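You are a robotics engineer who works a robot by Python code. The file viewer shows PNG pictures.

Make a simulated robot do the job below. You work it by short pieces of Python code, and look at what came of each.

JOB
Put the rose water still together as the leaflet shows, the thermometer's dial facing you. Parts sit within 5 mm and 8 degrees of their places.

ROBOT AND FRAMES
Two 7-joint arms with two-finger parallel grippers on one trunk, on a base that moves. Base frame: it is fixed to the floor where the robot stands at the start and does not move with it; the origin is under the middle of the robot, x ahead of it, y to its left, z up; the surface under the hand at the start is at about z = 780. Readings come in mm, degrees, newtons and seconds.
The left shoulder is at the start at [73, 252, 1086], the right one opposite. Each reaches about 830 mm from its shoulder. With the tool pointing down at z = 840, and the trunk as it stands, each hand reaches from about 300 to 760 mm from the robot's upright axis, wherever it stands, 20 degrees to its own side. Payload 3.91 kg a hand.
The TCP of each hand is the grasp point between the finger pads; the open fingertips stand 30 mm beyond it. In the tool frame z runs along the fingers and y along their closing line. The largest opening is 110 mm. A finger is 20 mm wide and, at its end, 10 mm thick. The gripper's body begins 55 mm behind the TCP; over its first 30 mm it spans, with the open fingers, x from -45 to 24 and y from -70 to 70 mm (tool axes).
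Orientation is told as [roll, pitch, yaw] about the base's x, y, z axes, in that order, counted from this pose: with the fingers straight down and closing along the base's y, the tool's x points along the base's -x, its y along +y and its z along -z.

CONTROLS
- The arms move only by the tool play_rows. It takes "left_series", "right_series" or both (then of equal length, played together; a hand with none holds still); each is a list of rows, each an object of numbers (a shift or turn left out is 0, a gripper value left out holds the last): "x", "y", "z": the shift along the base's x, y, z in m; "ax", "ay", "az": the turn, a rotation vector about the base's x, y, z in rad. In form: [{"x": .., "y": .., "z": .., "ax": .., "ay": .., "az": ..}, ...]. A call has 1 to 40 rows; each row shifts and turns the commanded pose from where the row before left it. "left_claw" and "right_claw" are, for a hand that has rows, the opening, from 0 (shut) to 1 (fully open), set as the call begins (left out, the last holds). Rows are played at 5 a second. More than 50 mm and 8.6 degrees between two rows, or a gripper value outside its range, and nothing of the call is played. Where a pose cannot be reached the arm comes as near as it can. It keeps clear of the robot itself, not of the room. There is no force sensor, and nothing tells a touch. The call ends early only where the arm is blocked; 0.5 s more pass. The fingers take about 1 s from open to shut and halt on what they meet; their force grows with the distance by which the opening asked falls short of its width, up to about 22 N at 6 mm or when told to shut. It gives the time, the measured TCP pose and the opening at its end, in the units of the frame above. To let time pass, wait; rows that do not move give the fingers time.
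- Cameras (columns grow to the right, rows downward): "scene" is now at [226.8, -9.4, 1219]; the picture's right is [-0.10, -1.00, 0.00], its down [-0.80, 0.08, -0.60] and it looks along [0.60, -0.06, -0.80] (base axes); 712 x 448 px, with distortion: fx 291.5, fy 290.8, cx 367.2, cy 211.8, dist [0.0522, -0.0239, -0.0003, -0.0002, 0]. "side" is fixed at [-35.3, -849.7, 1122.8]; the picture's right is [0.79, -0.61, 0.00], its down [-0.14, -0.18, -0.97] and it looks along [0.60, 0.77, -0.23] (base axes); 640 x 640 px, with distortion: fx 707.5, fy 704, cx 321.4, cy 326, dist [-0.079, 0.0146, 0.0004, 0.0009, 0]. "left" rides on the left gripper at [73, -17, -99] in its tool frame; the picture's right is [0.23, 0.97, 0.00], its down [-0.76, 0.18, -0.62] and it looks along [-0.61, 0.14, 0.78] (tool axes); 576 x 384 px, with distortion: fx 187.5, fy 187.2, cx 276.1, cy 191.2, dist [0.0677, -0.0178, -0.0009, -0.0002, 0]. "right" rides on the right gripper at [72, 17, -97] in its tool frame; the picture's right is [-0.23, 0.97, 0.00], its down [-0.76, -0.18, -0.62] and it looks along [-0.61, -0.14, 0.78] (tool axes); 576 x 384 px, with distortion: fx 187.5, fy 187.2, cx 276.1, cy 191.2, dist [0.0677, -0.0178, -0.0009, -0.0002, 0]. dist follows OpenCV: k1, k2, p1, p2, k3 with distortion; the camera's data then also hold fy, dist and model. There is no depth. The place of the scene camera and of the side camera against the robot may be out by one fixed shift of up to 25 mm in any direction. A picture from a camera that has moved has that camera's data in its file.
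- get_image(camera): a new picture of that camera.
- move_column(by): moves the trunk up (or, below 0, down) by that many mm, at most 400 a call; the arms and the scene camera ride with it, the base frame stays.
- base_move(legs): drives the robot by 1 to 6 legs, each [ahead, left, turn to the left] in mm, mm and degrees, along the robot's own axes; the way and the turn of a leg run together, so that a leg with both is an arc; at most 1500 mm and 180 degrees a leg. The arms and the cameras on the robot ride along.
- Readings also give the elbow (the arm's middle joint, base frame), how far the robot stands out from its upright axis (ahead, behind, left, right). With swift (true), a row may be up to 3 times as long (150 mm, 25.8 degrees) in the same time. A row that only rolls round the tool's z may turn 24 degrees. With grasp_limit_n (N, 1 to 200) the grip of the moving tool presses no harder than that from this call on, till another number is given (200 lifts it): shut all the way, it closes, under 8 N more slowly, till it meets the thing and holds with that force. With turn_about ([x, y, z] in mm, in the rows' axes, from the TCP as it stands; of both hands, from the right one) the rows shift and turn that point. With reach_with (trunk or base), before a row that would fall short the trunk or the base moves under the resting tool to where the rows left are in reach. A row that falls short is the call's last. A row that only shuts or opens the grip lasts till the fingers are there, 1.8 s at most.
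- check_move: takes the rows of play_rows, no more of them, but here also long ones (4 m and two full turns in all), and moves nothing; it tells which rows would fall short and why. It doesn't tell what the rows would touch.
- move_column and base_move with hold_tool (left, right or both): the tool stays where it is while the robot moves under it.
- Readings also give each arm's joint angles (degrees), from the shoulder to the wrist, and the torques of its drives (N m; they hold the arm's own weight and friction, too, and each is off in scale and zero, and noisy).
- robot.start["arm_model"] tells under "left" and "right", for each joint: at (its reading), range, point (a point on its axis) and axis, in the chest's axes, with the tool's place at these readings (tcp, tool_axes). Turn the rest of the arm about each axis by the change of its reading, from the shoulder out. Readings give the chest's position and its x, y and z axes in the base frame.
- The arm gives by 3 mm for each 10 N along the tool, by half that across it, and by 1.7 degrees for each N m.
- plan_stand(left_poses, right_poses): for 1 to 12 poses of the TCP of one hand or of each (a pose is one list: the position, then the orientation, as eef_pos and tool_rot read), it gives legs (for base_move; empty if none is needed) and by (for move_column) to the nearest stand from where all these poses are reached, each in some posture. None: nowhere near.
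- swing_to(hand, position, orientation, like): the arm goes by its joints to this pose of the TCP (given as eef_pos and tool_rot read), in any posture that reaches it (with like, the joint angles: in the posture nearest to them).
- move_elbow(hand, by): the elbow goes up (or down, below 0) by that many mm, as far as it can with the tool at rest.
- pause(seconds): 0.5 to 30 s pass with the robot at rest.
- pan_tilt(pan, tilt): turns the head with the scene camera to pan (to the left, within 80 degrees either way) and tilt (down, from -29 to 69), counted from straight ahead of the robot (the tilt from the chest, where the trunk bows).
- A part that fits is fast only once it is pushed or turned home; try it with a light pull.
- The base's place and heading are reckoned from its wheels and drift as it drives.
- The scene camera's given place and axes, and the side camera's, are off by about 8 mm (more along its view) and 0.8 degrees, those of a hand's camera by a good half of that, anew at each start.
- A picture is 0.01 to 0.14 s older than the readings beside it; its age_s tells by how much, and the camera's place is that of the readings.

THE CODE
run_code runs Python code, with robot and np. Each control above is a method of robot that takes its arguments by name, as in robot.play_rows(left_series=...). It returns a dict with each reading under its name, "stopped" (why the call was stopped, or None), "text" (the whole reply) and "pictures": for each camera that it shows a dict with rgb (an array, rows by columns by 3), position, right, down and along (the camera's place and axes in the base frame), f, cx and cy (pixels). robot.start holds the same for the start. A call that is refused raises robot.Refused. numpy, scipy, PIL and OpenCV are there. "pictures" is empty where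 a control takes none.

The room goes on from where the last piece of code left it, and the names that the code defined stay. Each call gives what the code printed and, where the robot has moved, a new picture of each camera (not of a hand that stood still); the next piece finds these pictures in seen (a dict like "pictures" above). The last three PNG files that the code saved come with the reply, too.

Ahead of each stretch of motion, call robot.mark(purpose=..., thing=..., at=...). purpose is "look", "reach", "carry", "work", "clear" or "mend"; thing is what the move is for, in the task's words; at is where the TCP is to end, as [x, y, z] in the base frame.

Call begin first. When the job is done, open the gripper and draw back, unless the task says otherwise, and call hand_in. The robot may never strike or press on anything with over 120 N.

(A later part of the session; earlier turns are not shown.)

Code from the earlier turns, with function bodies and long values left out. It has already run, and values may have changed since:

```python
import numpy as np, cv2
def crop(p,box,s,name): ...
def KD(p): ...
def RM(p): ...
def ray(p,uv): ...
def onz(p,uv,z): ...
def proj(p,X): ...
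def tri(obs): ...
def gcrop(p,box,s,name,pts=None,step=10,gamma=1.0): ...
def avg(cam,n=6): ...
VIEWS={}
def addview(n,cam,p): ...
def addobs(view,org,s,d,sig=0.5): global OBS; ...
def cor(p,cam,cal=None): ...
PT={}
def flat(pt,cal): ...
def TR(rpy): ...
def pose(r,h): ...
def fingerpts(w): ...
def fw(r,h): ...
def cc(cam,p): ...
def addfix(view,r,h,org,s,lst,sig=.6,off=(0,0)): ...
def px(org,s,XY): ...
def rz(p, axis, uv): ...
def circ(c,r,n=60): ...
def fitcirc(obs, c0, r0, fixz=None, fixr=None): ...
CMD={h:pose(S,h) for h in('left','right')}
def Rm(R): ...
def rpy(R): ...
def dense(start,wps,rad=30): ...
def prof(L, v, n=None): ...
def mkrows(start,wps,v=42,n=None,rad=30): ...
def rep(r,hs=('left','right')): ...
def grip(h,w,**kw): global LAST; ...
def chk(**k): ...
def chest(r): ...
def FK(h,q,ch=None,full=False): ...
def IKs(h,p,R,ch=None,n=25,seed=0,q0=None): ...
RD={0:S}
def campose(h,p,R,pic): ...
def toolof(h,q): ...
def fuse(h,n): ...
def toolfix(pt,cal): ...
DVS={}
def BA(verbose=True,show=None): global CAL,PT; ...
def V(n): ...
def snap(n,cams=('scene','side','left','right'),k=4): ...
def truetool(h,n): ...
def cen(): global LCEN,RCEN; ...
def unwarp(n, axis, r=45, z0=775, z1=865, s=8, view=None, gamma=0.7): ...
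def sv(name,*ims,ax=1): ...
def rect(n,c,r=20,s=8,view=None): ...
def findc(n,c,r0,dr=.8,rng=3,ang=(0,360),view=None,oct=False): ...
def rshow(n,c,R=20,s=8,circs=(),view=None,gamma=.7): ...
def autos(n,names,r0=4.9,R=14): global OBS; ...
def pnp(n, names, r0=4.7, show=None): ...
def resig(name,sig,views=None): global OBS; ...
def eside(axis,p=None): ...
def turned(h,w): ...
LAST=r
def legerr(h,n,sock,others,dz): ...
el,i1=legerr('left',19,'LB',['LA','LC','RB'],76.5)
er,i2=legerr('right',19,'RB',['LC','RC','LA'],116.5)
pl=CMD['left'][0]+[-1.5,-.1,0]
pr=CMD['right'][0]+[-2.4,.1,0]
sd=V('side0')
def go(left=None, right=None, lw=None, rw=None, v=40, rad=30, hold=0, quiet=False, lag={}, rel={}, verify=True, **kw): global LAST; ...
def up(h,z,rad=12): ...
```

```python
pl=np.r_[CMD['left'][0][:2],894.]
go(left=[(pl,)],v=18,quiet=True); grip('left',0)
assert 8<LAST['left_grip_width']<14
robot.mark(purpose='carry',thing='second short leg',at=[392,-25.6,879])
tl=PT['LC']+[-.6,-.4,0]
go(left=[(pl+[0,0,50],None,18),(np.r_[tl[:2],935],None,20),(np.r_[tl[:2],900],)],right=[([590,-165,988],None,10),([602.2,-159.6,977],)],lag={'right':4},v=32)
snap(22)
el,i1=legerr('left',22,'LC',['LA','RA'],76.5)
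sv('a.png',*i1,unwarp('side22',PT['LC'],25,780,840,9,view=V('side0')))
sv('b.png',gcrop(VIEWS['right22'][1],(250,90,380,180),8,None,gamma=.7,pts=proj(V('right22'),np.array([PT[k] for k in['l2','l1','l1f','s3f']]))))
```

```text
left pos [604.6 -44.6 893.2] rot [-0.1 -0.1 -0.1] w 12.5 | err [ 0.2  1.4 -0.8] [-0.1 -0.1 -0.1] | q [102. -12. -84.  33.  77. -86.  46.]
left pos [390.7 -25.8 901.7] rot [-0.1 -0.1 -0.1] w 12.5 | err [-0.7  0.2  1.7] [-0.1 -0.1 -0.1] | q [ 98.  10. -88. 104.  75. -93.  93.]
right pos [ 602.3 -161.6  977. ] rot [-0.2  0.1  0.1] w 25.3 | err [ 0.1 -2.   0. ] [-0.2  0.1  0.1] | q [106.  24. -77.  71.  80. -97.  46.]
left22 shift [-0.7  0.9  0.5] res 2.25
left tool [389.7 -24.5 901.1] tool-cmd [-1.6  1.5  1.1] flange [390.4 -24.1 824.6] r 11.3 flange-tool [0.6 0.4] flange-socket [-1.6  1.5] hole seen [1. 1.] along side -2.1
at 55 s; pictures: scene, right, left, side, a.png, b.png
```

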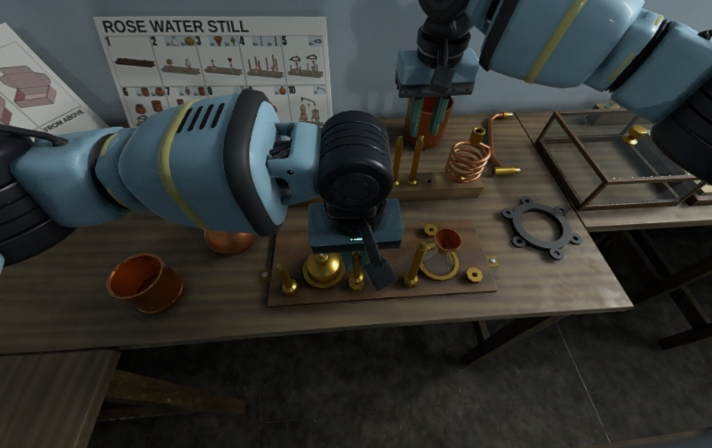

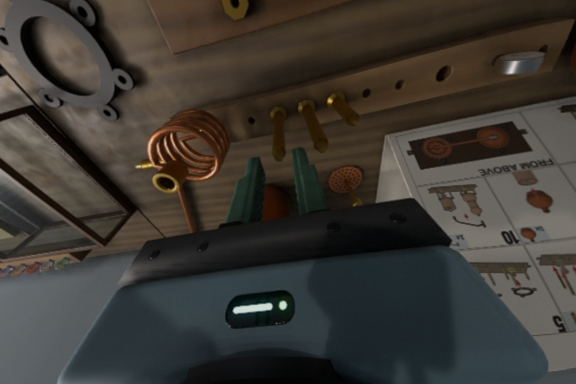

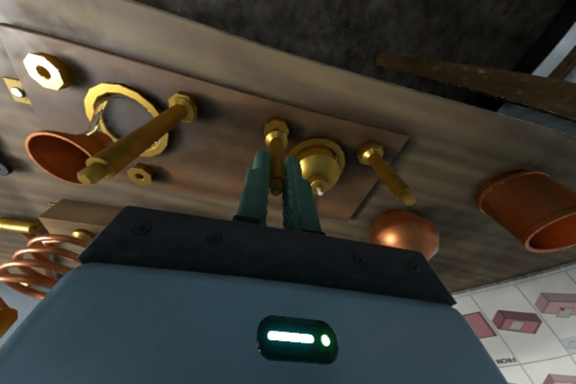

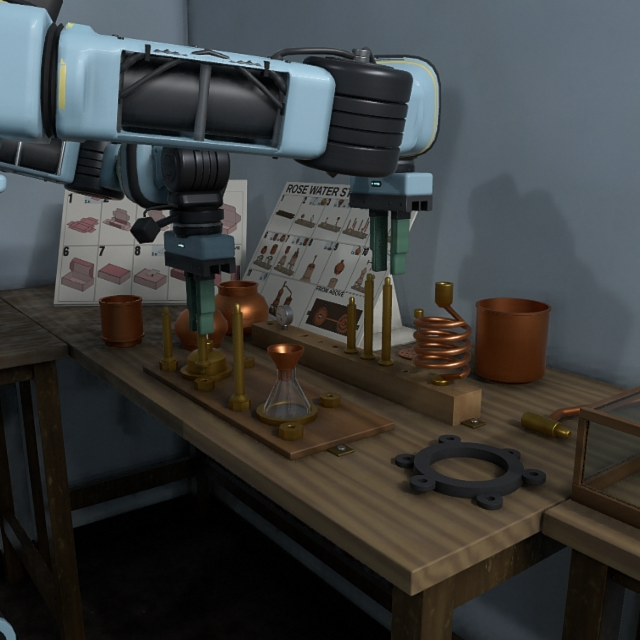

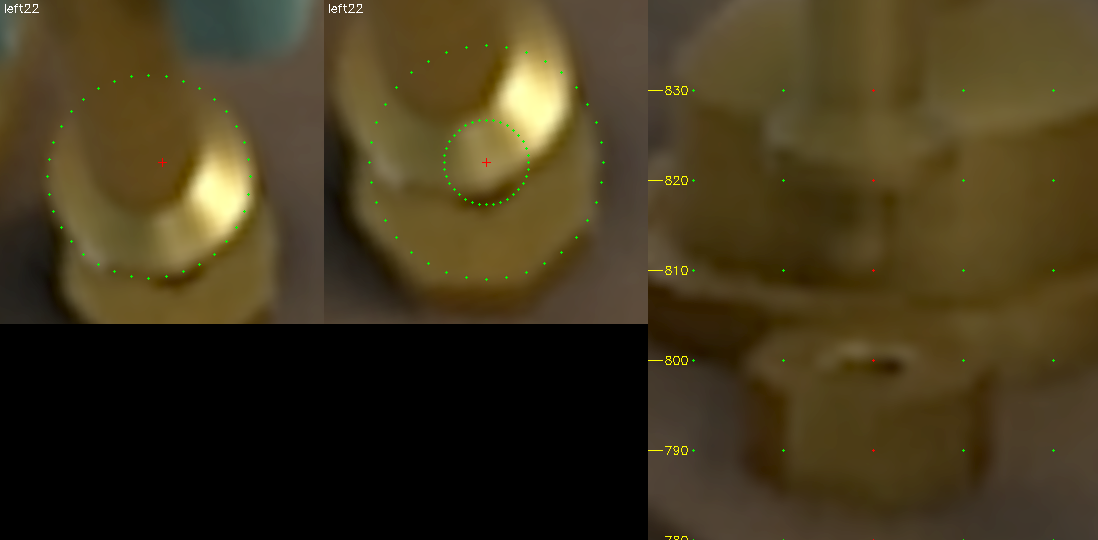

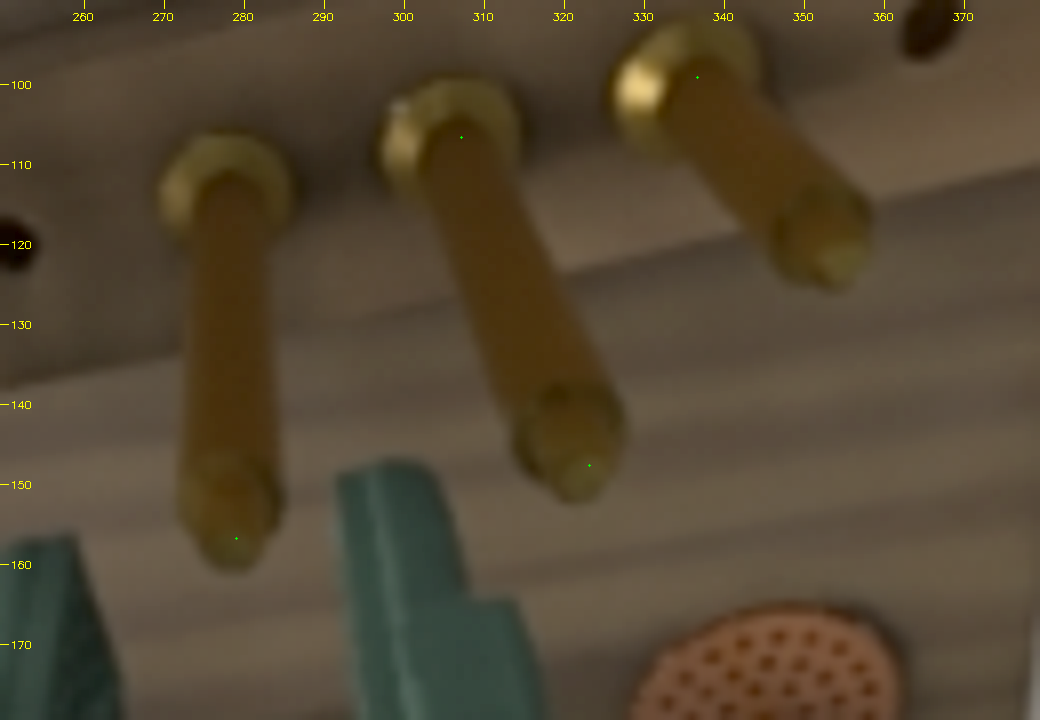

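```python
DVS.pop('left22'); el,i1=legerr('left',22,'LC',['RC','RA'],76.5)
pl=CMD['left'][0]+[1.4,-.1,0]; pr=np.r_[CMD['right'][0][:2],935.]
robot.mark(purpose='work',thing='second short leg into its socket',at=[float(pl[0]),float(pl[1]),878])
go(left=[(pl+[0,0,-5],None,1),(np.r_[pl[:2],872.3],)],right=[(pr,)],v={'left':6,'right':18})
print(RD[22]['left_joint torques'],LAST['left_joint torques'])
snap(23,('side',))
sv('b.png',unwarp('side23',PT['LC'],25,780,860,9,view=V('side0')))
```

```text
left22 shift [-0.2  0.5  0.7] res 0.32
left tool [390.3 -25.  901.3] tool-cmd [-1.   1.   1.3] flange [390.9 -24.5 824.8] r 11.3 flange-tool [0.6 0.5] flange-socket [-1.1  1.1] hole seen [1.7 0.5] along side -1.5
left pos [391.4 -26.6 878.9] rot [ 0.  -0.1 -0.1] w 12.5 | err [-1.4 -0.5  6.6] [-0.  -0.1 -0.1] | q [ 97.  10. -90. 102.  74. -90.  92.]
right pos [ 602.7 -160.5  935.4] rot [-0.2 -0.1  0.1] w 25.3 | err [ 0.5 -0.9  0.4] [-0.2 -0.1  0.1] | q [103.  24. -80.  70.  79. -93.  46.]
[16.93, 1.35, 6.81, 4.07, -0.03, 0.06, -0.09] [12.68, 2.69, 3.1, 2.84, -0.83, 0.82, -0.04]
at 57 s; pictures: scene, right, left, side, b.png
```

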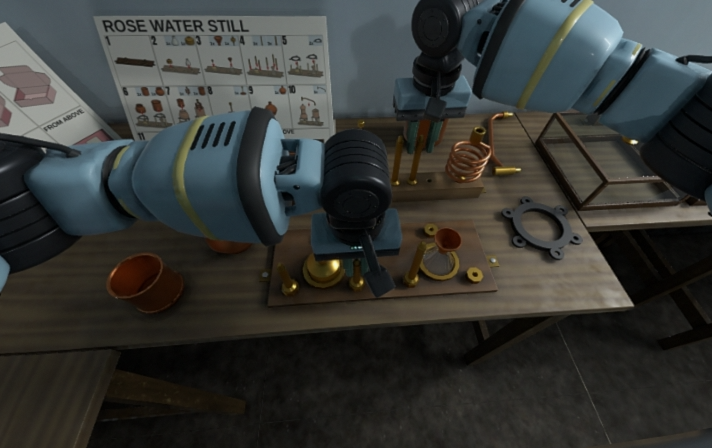

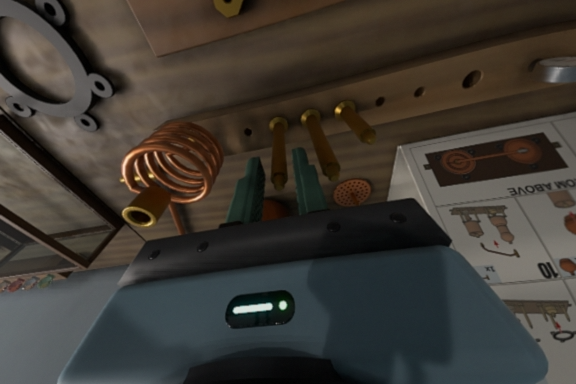

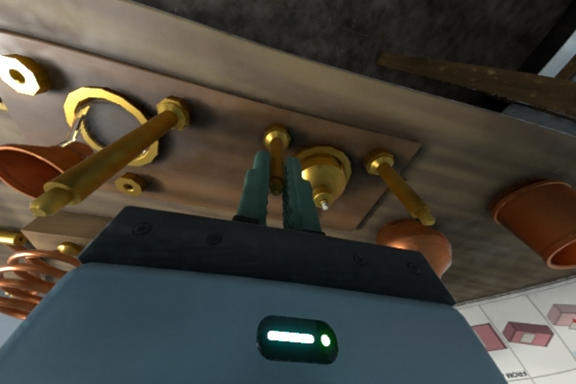

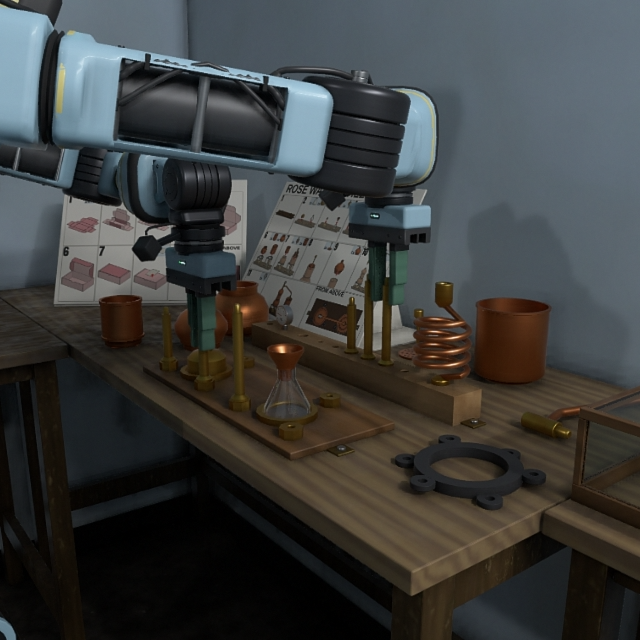

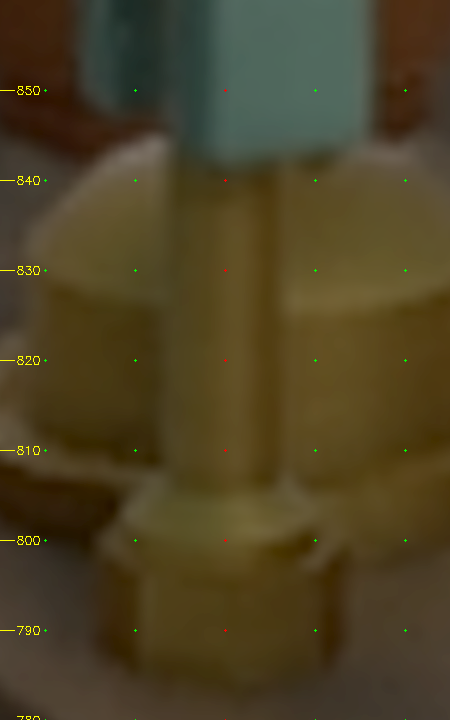

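```python
robot.mark(purpose='reach',thing='second long leg',at=[602,-160,935])
go(left=[(CMD['left'][0]+[0,0,5.5],)],right=[(CMD['right'][0],)],lw=22,rw=0,hold=2)
assert 8<LAST['right_grip_width']<14
robot.mark(purpose='carry',thing='second long leg',at=[389,-235,919])
tr=PT['RC']+[-1.6,.4,0]
go(left=[up('left',942),([590,-80,946],None,12),([604.4,-84.2,938],)],right=[up('right',985,18),([560,-172,985],None,30),([470,-230,980],None,30),(np.r_[tr[:2],975],None,20),(np.r_[tr[:2],941],)],lag={'left':2},v=32)
snap(24)
er,i1=legerr('right',24,'RC',['RA','LA'],116.5)
sv('a.png',*i1,unwarp('side24',PT['RC'],25,780,840,9,view=V('side0')))
sv('b.png',gcrop(VIEWS['left24'][1],(200,100,330,190),8,None,gamma=.7,pts=proj(V('left24'),np.array([PT[k] for k in['s3','s3f','l1']]))))
```

```text
left pos [393.1 -25.5 878.5] rot [-0.1 -0.1 -0.1] w 22.4 | err [0.3 0.6 0.7] [-0.1 -0.1 -0.1] | q [ 97.  10. -90. 102.  74. -90.  92.]
right pos [ 603.1 -160.1  935.7] rot [-0.1 -0.1  0. ] w 11.9 | err [ 0.9 -0.5  0.7] [-0.1 -0.1 -0. ] | q [103.  24. -80.  71.  79. -92.  46.]
Traceback (most recent call last):
  File "code44", line 7, in <module>
    go(left=[up('left',942),([590,-80,946],None,12),([604.4,-84.2,938],)],right=[up('right',985,18),([560,-172,985],None,30),([470,-230,980],None,30),(np.r_[tr[:2],975],None,20),(np.r_[tr[:2],941],)],lag={'left':2},v=32)
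    ~~^^^^^^^^^^^^^^^^^^^^^^^^^^^^^^^^^^^^^^^^^^^^^^^^^^^^^^^^^^^^^^^^^^^^^^^^^^^^^^^^^^^^^^^^^^^^^^^^^^^^^^^^^^^^^^^^^^^^^^^^^^^^^^^^^^^^^^^^^^^^^^^^^^^^^^^^^^^^^^^^^^^^^^^^^^^^^^^^^^^^^^^^^^^^^^^^^^^^^^^^^^^^^^^^^^^^^^
  File "code41", line 15, in go
    if 'every row is in reach' not in t: raise RuntimeError(t)
                                         ^^^^^^^^^^^^^^^^^^^^^
RuntimeError: left hand would fall short: row 12, 13 (row 12: the arm would meet the robot's body; short by 4.0 mm and 0.0 degrees; no clear posture reaches the last pose from here; it does with the base 100.0 mm ahead and 0.0 to the left; it does with the tool turned by [0.0, -30.0, 0.0] degrees about the base axes; with reach_with the robot looks for a place from which the rows are in reach)
at 59 s; pictures: scene, right, left, side
```

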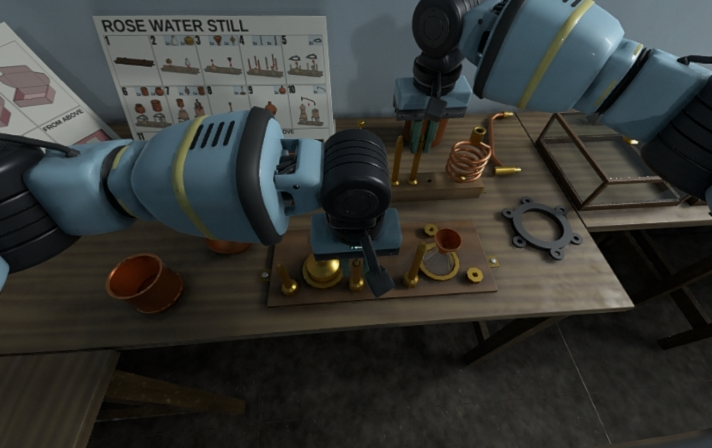

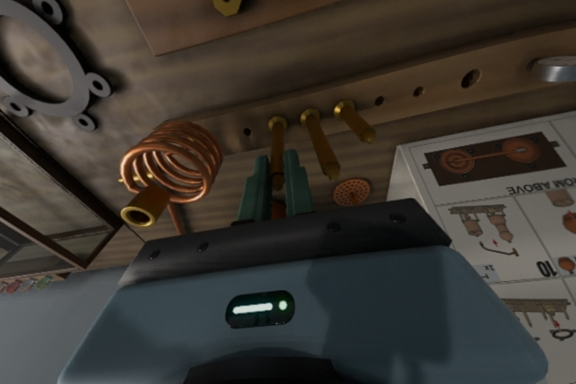

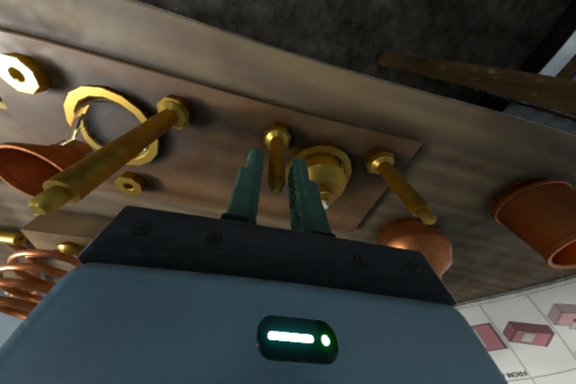

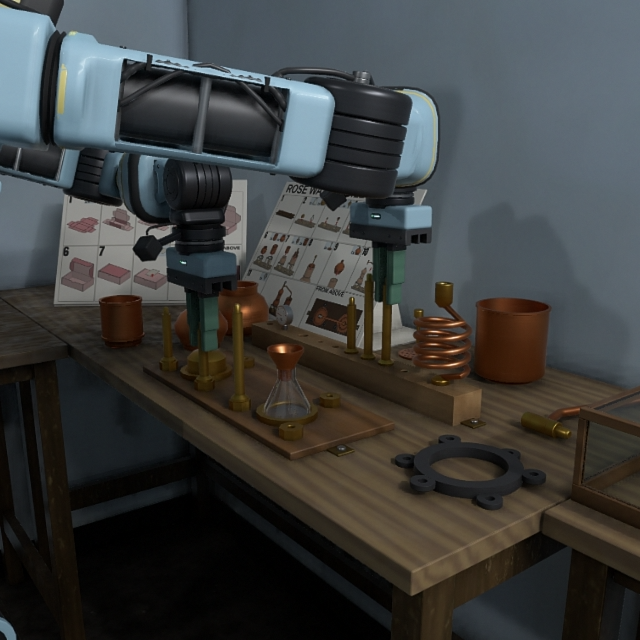

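```python
robot.mark(purpose='carry',thing='second long leg',at=[389,-235,919])
go(left=[up('left',945),([600,240,948],None,12),([612.5,251,930],)],right=[up('right',985,18),([560,-172,985],None,30),([470,-230,980],None,30),(np.r_[tr[:2],975],None,20),(np.r_[tr[:2],941],)],v=32)
snap(24)
er,i1=legerr('right',24,'RC',['RA','LA'],116.5)
sv('a.png',*i1,unwarp('side24',PT['RC'],25,780,840,9,view=V('side0')))
```

```text
left pos [613.1 249.4 930. ] rot [-0.1  0.   0. ] w 22.4 | err [ 0.6 -1.6  0. ] [-0.1 -0.  -0. ] | q [104.  33. -82.  70.  81. -90.  36.]
right pos [ 387.2 -235.2  940.7] rot [-0.1 -0.1  0. ] w 11.8 | err [-0.  -0.2 -0.3] [-0.1 -0.1 -0. ] | q [ 96.  57. -77. 128.  81. -94.  70.]
right24 shift [0.3 0.5 0.6] res 1.01
right tool [ 387.8 -235.6  941.9] tool-cmd [ 0.6 -0.6  0.9] flange [ 387.5 -234.5  825.4] r 11.3 flange-tool [-0.4  1.1] flange-socket [-1.3  0.9] hole seen [-0.5 -2.6] along side -1.6
at 62 s; pictures: scene, right, left, side, a.png
```

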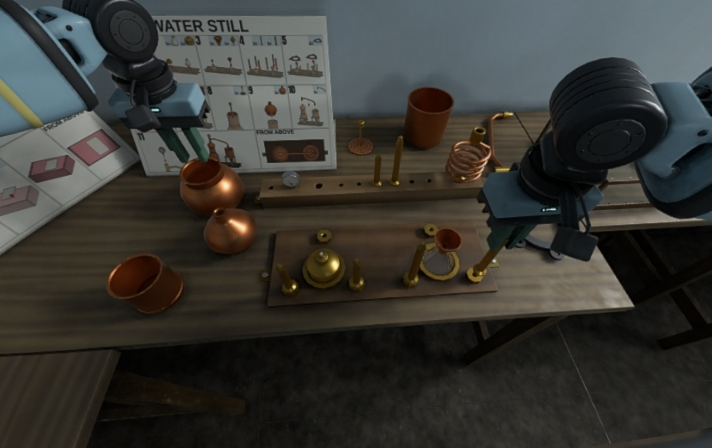

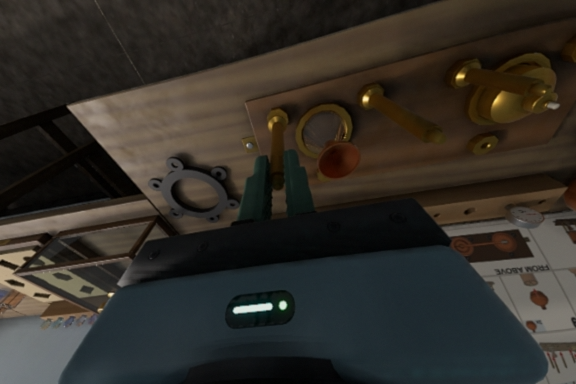

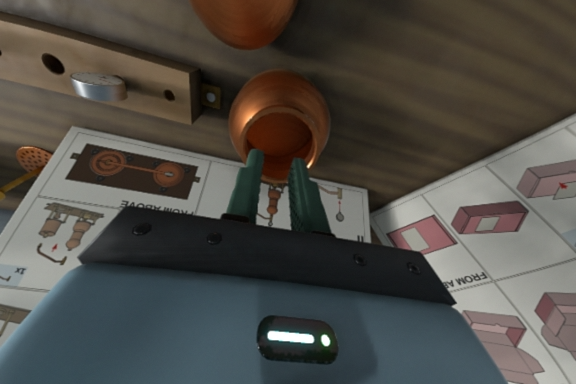

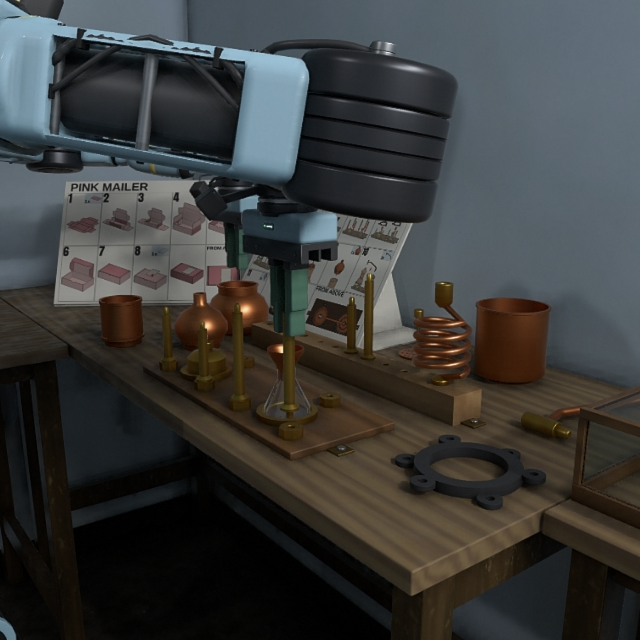

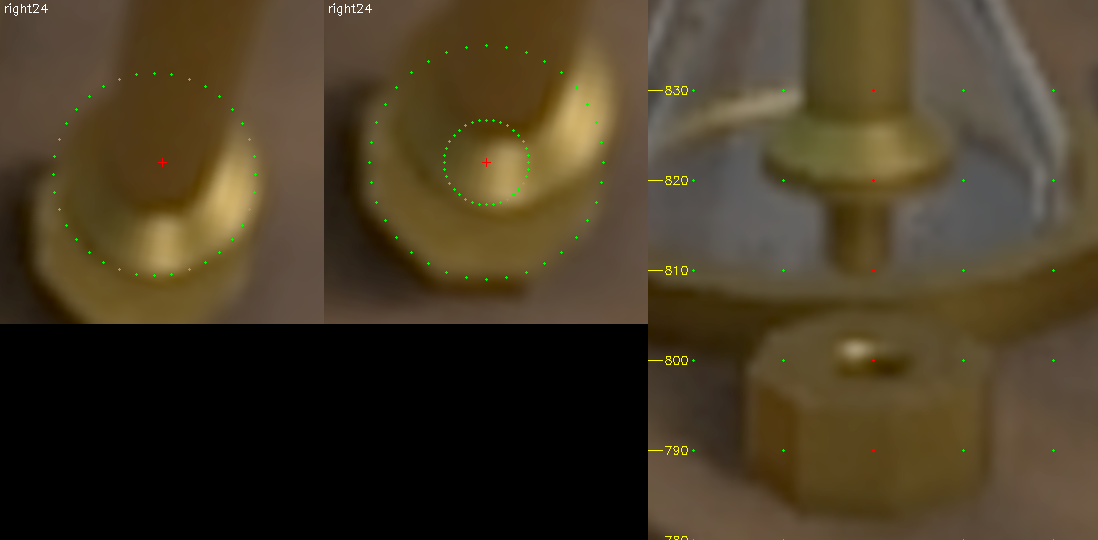

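```python
pr=CMD['right'][0]+[1.6,-.1,0]
robot.mark(purpose='work',thing='second long leg into its socket',at=[float(pr[0]),float(pr[1]),919])
go(right=[(pr+[0,0,-5],None,1),(np.r_[pr[:2],913.3],)],v=6)
print(LAST['right_joint torques'])
snap(25,('side',)); im=unwarp('side25',PT['RC'],25,780,860,8,view=V('side0')); sv('a.png',im)
assert LAST['right_eef_pos'][2]<920.6
robot.mark(purpose='reach',thing='third long leg',at=[602,-122.5,935])
go(right=[up('right',985),([592,-127,988],None,10),([602.6,-122.3,977],)],rw=24,rel={'right':5},v=36)
snap(26,('right',))
sv('b.png',gcrop(VIEWS['right26'][1],(250,90,380,180),8,None,gamma=.7,pts=proj(V('right26'),np.array([PT[k] for k in['l1','l1f','s3f']]))))
```

```text
right pos [ 388.7 -234.8  920.6] rot [-0.1 -0.1  0. ] w 11.8 | err [-0.1  0.3  7.3] [-0.1 -0.1 -0. ] | q [ 94.  56. -80. 127.  78. -92.  69.]
[11.36, 0.91, 5.35, 0.5, -0.27, 0.49, 0.01]
Traceback (most recent call last):
  File "code46", line 7, in <module>
    assert LAST['right_eef_pos'][2]<920.6
           ^^^^^^^^^^^^^^^^^^^^^^^^^^^^^^
AssertionError
at 64 s; pictures: scene, right, side, a.png
```

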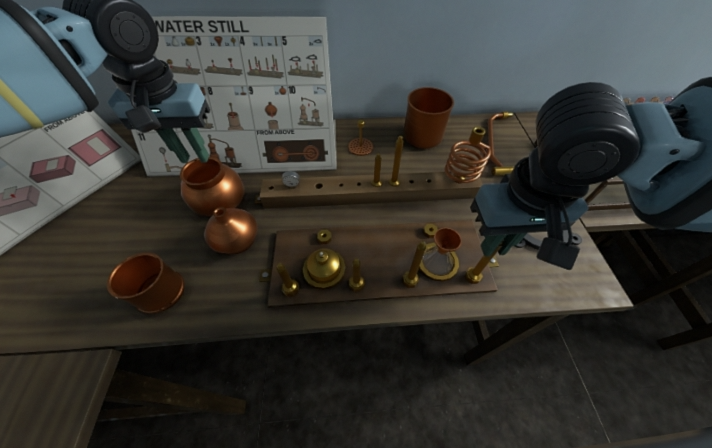

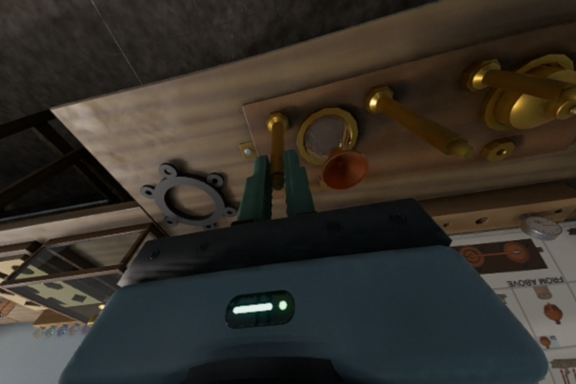

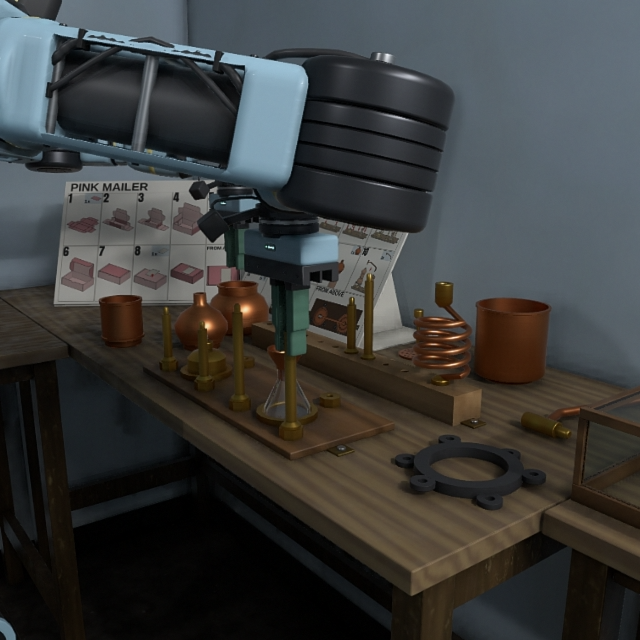

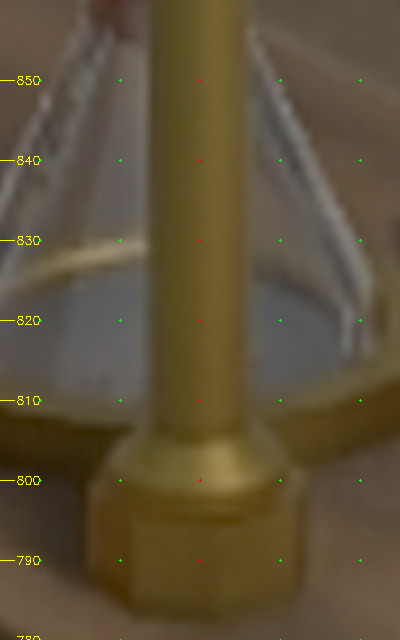

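```python
robot.mark(purpose='reach',thing='third long leg',at=[602,-122.5,935])
go(right=[up('right',985),([592,-127,988],None,10),([602.6,-122.3,977],)],rw=24,rel={'right':5},v=36)
snap(26,('right',))
cf=findc('right26',PT['l1f'],11,.4,ang=(70,290)); print(cf,truetool('right',26)[0])
sv('b.png',gcrop(VIEWS['right26'][1],(250,90,330,180),7,None,gamma=.7,pts=proj(V('right26'),np.array([PT[k] for k in['l1','l1f','s3f']]))),gcrop(VIEWS['right22'][1],(250,90,330,180),7,None,gamma=.7))
```

```text
right pos [ 603.  -123.   976.2] rot [-0.2  0.   0.1] w 24.2 | err [ 0.4 -0.7 -0.8] [-0.2 -0.   0.1] | q [107.  19. -78.  68.  81. -96.  48.]
(array([ 604.7, -121.3,  819.5]), np.float64(11.151766357199069)) [ 603.3 -122.8  976.9]
at 67 s; pictures: scene, right, side, b.png
```

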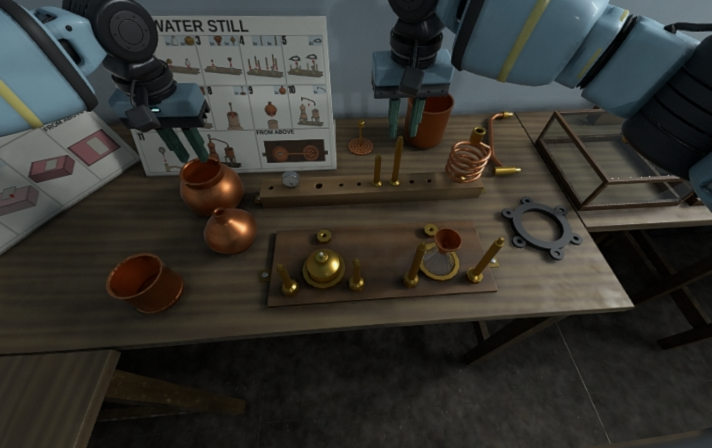

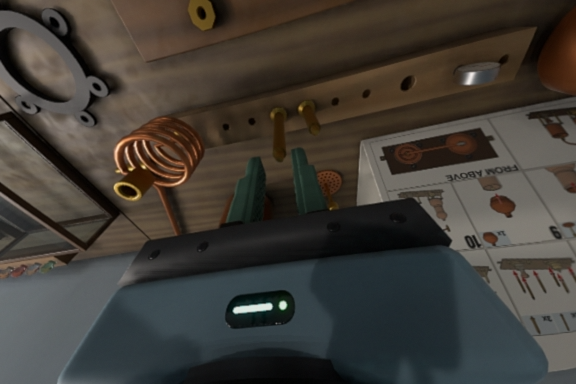

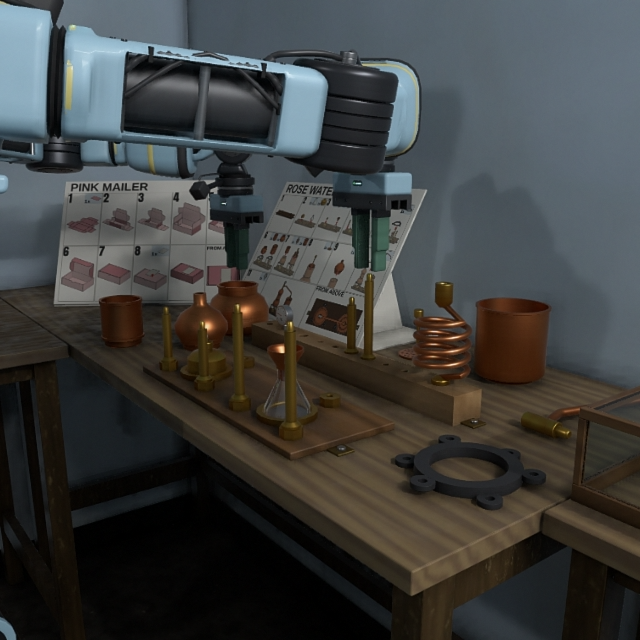

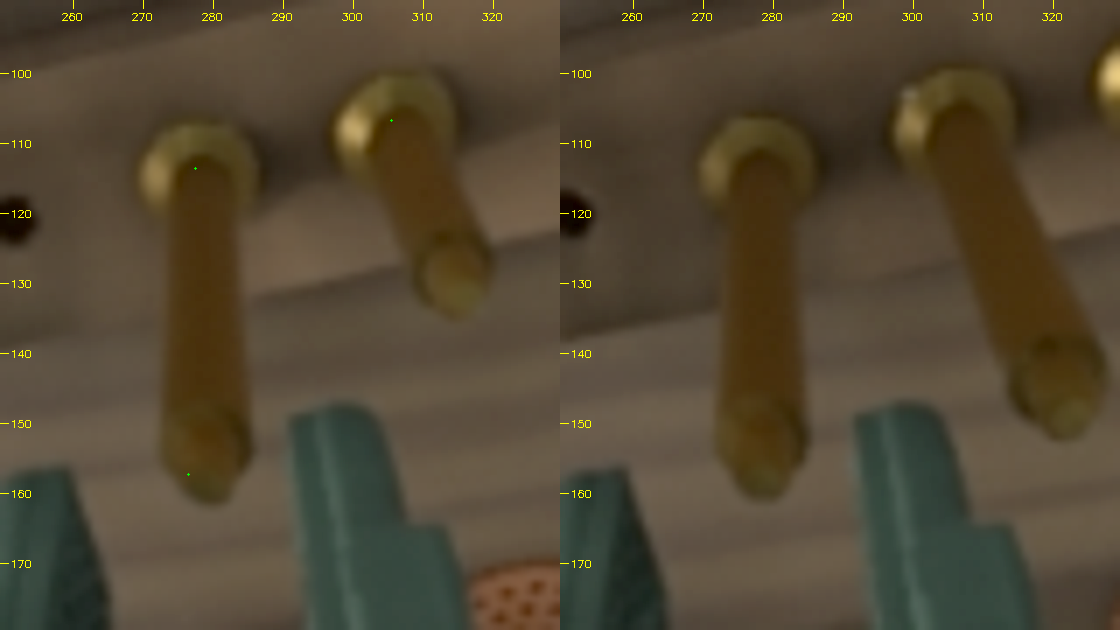

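```python
pr=CMD['right'][0]+[.6,.7,0]; pr[2]=935
go(right=[(pr,)],v=18,quiet=True); grip('right',0)
assert 8<LAST['right_grip_width']<14
robot.mark(purpose='carry',thing='third long leg',at=[488.5,-179.6,919])
tr=PT['RA']+[-.4,.3,0]
go(right=[up('right',975,15),(np.r_[tr[:2],972],None,20),(np.r_[tr[:2],941],)],v=30)
snap(27,('right','side','scene'))
def legerr2(h,n,sock,dz):
    v=h+str(n); p,R=truetool(h,n); zf=p[2]-dz
    c,r=findc(v,np.r_[p[:2],zf],11,.1,ang=(70,290)); cs,rs=findc(v,PT[sock],13.3,.1,rng=2.5,ang=(85,275))
    print('flange',c,'socket',cs,'diff',(c-cs)[:2],'along side %.1f'%((c-cs)[:2]@eside(PT[sock])),eside(PT[sock]))
    return [rshow(v,np.r_[PT[sock][:2],zf],18,9,[(c,r)]),rshow(v,PT[sock],18,9,[(cs,rs)])]
sv('a.png',*legerr2('right',27,'RA',116.5),unwarp('side27',PT['RA'],25,780,840,9,view=V('side0')))
```

```text
right pos [ 603.5 -121.9  935.6] rot [-0.1 -0.1  0. ] w 12.5 | err [ 0.3 -0.3  0.6] [-0.1 -0.1 -0. ] | q [103.  19. -79.  68.  78. -93.  48.]
right pos [ 489.6 -180.2  941.9] rot [-0.1 -0.1  0. ] w 12.5 | err [ 1.5 -0.9  0.9] [-0.1 -0.1 -0. ] | q [100.  39. -78. 104.  80. -95.  63.]
flange [ 489.5 -180.1  824.8] socket [ 489.2 -180.8  799.9] diff [0.3 0.7] along side -0.2 [ 0.8 -0.6]
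at 71 s; pictures: scene, right, side, a.png
```

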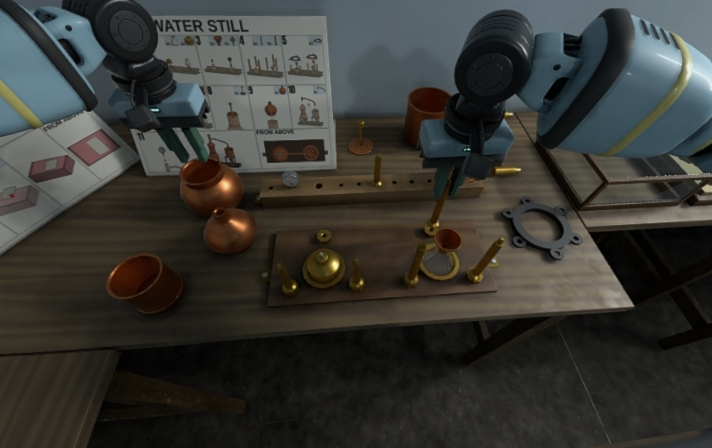

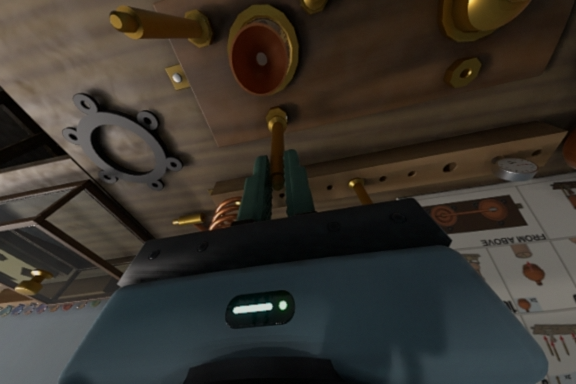

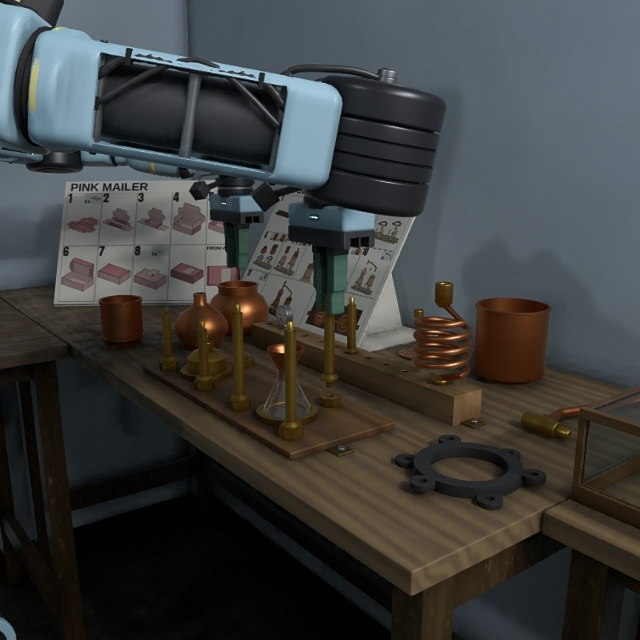

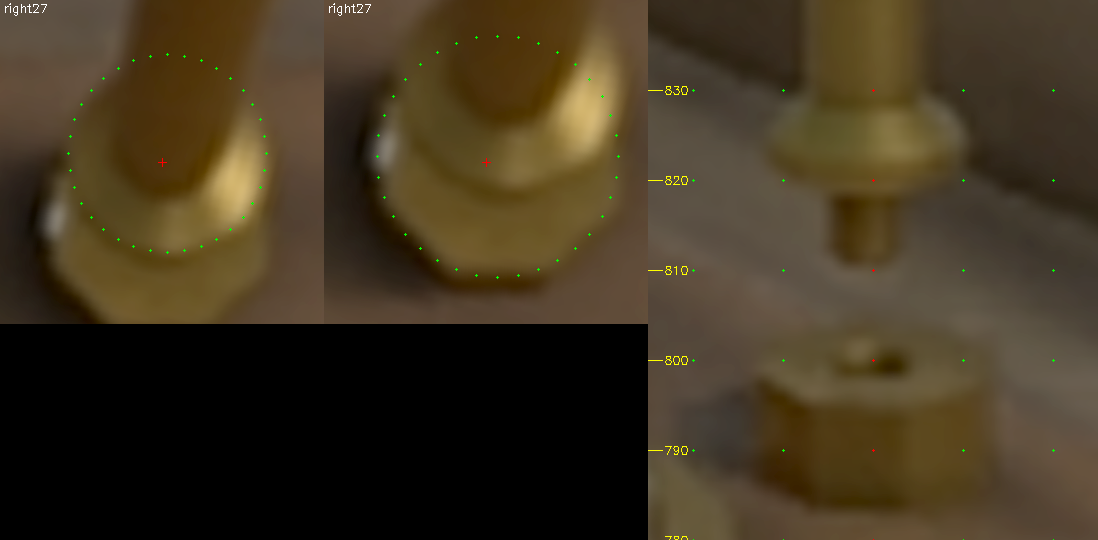

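```python
pr=CMD['right'][0]+[.3,-.7,0]
robot.mark(purpose='work',thing='third long leg into its socket',at=[float(pr[0]),float(pr[1]),919])
go(right=[(pr+[0,0,-5],None,1),(np.r_[pr[:2],913.5],)],v=6)
snap(28,('side',)); im=unwarp('side28',PT['RA'],25,780,860,8,view=V('side0')); sv('a.png',im)
assert LAST['right_eef_pos'][2]<921
robot.mark(purpose='reach',thing='third short leg',at=[604,-84,894])
go(right=[up('right',968,10),([560,-120,965],None,30),([604,-83.9,945],None,10),([604,-83.9,935],)],rw=25,rel={'right':5},v=34)
snap(29,('right',))
cf=findc('right29',PT['s3f'],11,.2,ang=(70,290)); p,R=truetool('right',29); print(cf,p,'tip',onz(V('right29'),(278,160),897))
sv('b.png',gcrop(VIEWS['right29'][1],(240,100,320,190),7,None,gamma=.7,pts=proj(V('right29'),np.array([np.r_[p[:2],897],np.r_[p[:2],819]]))))
```

```text
right pos [ 489.9 -180.3  918.7] rot [-0.2 -0.1  0. ] w 12.5 | err [ 1.5 -0.3  5.2] [-0.2 -0.1 -0. ] | q [ 98.  39. -80. 103.  78. -92.  63.]
right pos [604.1 -83.7 935.2] rot [-0.2  0.   0. ] w 25.2 | err [0.1 0.2 0.2] [-0.2  0.   0. ] | q [104.  13. -80.  63.  78. -92.  49.]
(array([604.3, -83.9, 819.2]), np.float64(10.841058510077497)) [604.4 -84.7 935.2] tip [606.1 -84.  897. ]
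at 76 s; pictures: scene, right, side, a.png, b.png
```

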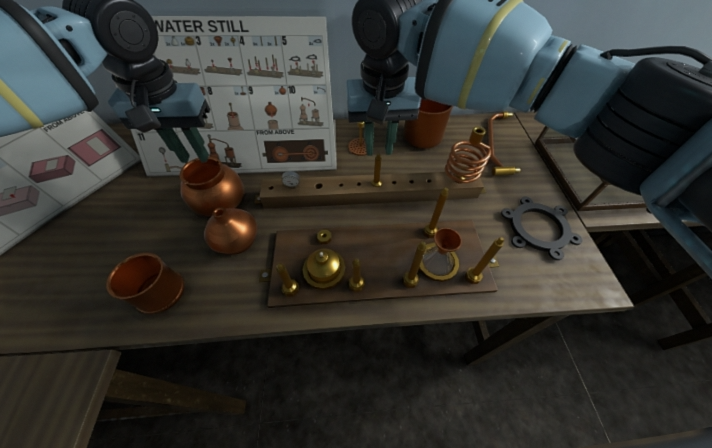

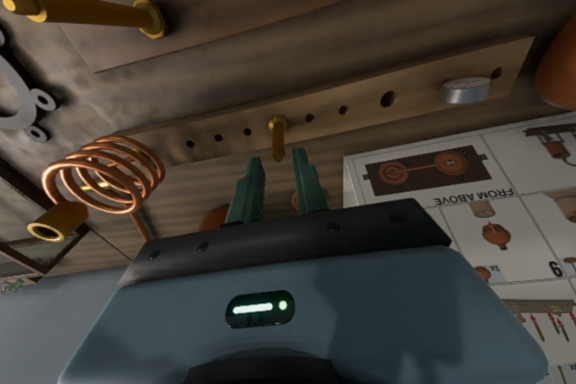

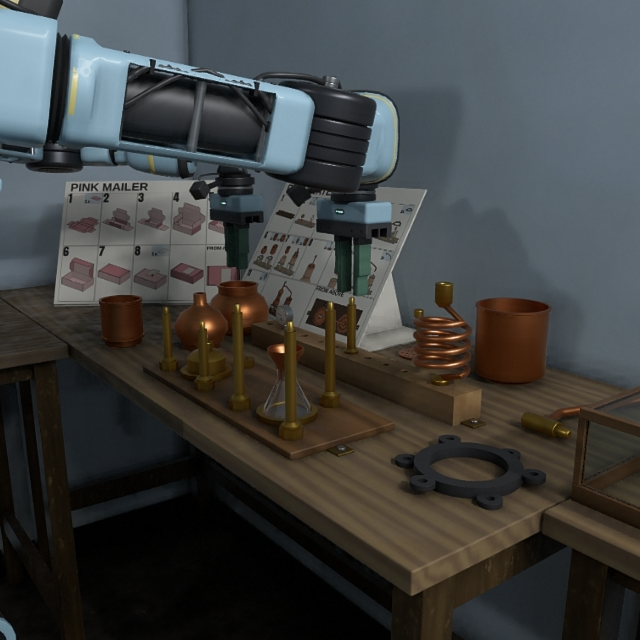

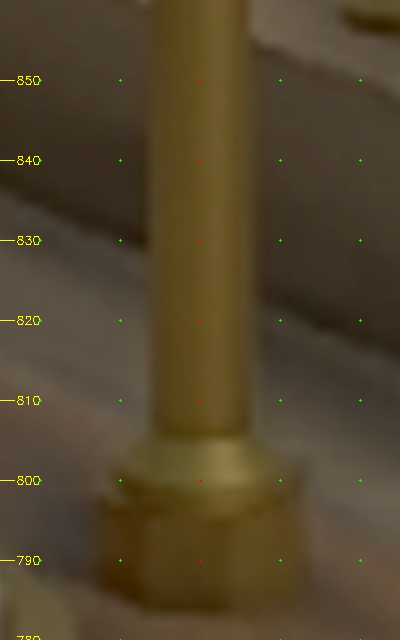

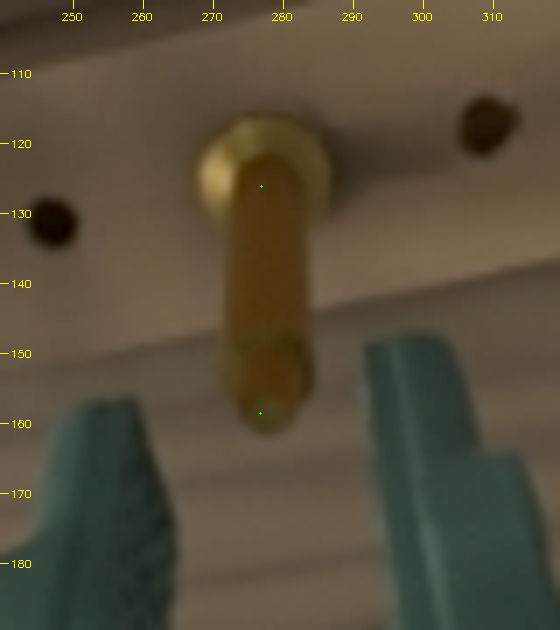

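```python
pr=CMD['right'][0]+[0,.6,0]; pr[2]=894
go(right=[(pr,)],v=18,quiet=True); grip('right',0)
assert 8<LAST['right_grip_width']<14
robot.mark(purpose='carry',thing='third short leg',at=[491.8,30.1,878])
tr=PT['LA']+[0,.2,0]
go(right=[up('right',934,15),(np.r_[tr[:2],932],None,20),(np.r_[tr[:2],900],)],v=30)
snap(30,('right','side','scene'))
sv('a.png',*legerr2('right',30,'LA',75.5),unwarp('side30',PT['LA'],25,780,840,9,view=V('side0')))
```

```text
right pos [606.1 -83.  895. ] rot [-0.2 -0.1  0.1] w 12.3 | err [2.1 0.3 1. ] [-0.2 -0.1  0.1] | q [100.  12. -81.  61.  76. -89.  48.]
right pos [491.4  30.1 900.5] rot [-0.2 -0.1  0.1] w 12.3 | err [-0.4 -0.2  0.5] [-0.2 -0.1  0.1] | q [ 98.   6. -84.  81.  74. -92.  74.]
flange [490.6  30.5 824.6] socket [491.2  30.7 799.9] diff [-0.6 -0.2] along side -0.4 [ 0.9 -0.5]
at 80 s; pictures: scene, right, side, a.png
```

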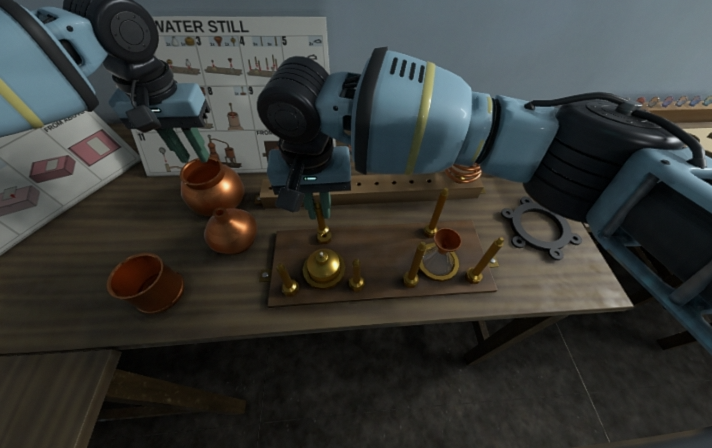

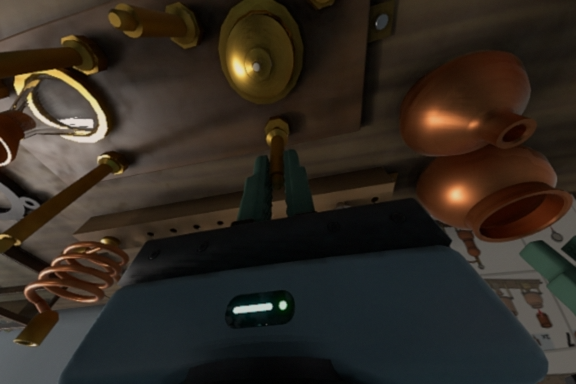

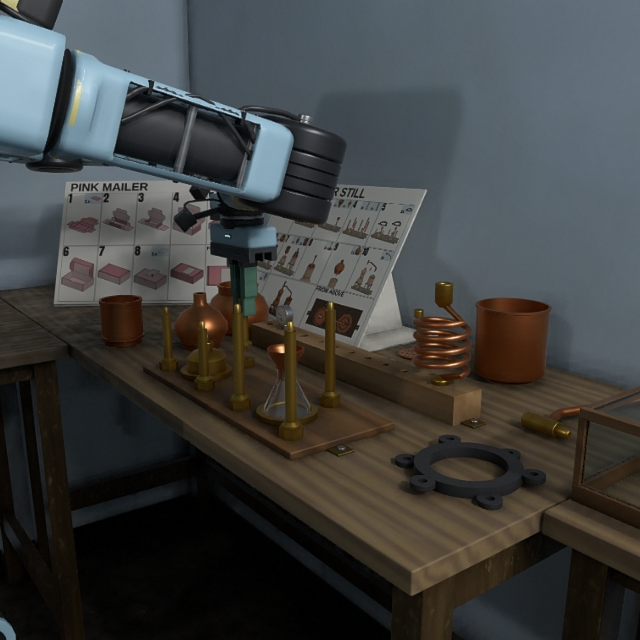

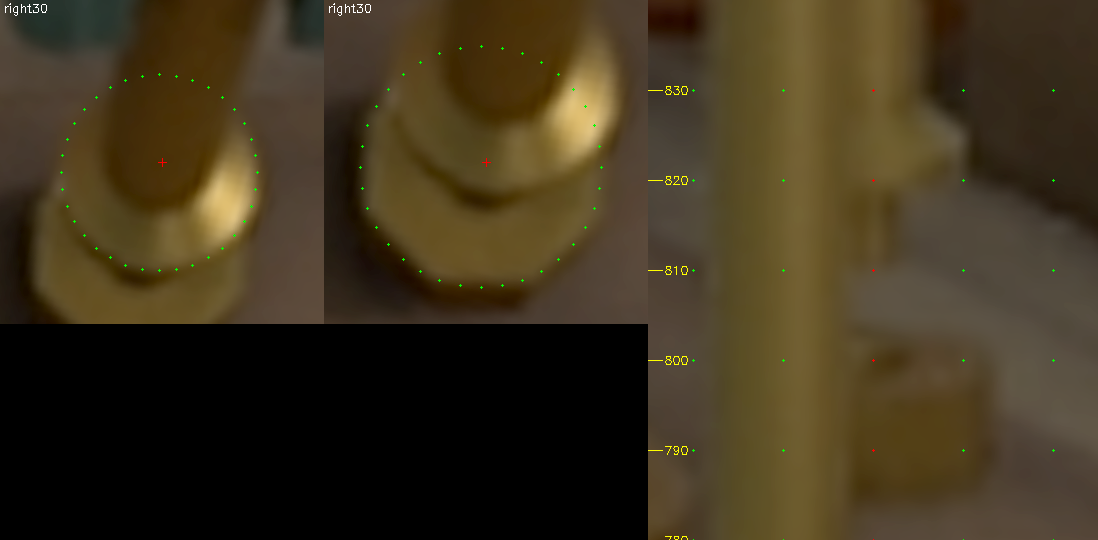

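```python
pr=CMD['right'][0]+[.6,.1,0]
robot.mark(purpose='work',thing='third short leg into its socket',at=[float(pr[0]),float(pr[1]),878])
go(right=[(pr+[0,0,-5],None,1),(np.r_[pr[:2],872.5],)],v=6)
snap(31,('side',)); im=unwarp('side31',PT['LA'],25,780,860,8,view=V('side0'))
E={k:PT[k] for k in['e1','e2','e3','e4','e5','e6']}; print(E)
CT=(PT['e1']+PT['e3']+PT['e5'])/3; CB=(PT['e2']+PT['e4']+PT['e6'])/3; print(CT,CB)
for v in['left4','right13','right27','right24']:
    print(v,findc(v,CT,40,3,rng=2),findc(v,CT,53,3,rng=2))
sv('a.png',im,rshow('right27',CT,85,4.5,[(CT,40),(CT,53)]),rshow('right24',CT,85,4.5,[(CT,40),(CT,53)]))
sv('b.png',unwarp('side0',CT,85,745,825,9))
```

```text
right pos [493.5  30.9 878.4] rot [-0.2 -0.1  0.1] w 12.3 | err [1.1 0.5 5.9] [-0.2 -0.1  0.1] | q [ 97.   6. -86.  79.  74. -90.  73.]
{'e1': array([ 523.5, -353.1,  789.5]), 'e2': array([ 457.1, -352.4,  783.5]), 'e3': array([ 423.4, -408.4,  789.2]), 'e4': array([ 455.9, -466.6,  783.1]), 'e5': array([ 521.9, -467.5,  789. ]), 'e6': array([ 556.8, -411.2,  783.2])}
[ 489.6 -409.7  789.3] [ 489.9 -410.1  783.3]
left4 (array([ 489.3, -408.7,  789.3]), np.float64(40.27443806215139)) (array([ 487.9, -406.5,  789.3]), np.float64(53.83422668854696))
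right13 (array([ 489. , -408.6,  789.3]), np.float64(40.35638599526658)) (array([ 488.9, -408.1,  789.3]), np.float64(55.43274978624751))
right27 (array([ 489.7, -410.2,  789.3]), np.float64(40.081022491094544)) (array([ 489.7, -409.9,  789.3]), np.float64(55.99965598379514))
right24 (array([ 489.6, -408.7,  789.3]), np.float64(40.1332019665487)) (array([ 488.5, -408.9,  789.3]), np.float64(55.999853272673136))
at 82 s; pictures: scene, right, side, a.png, b.png
```

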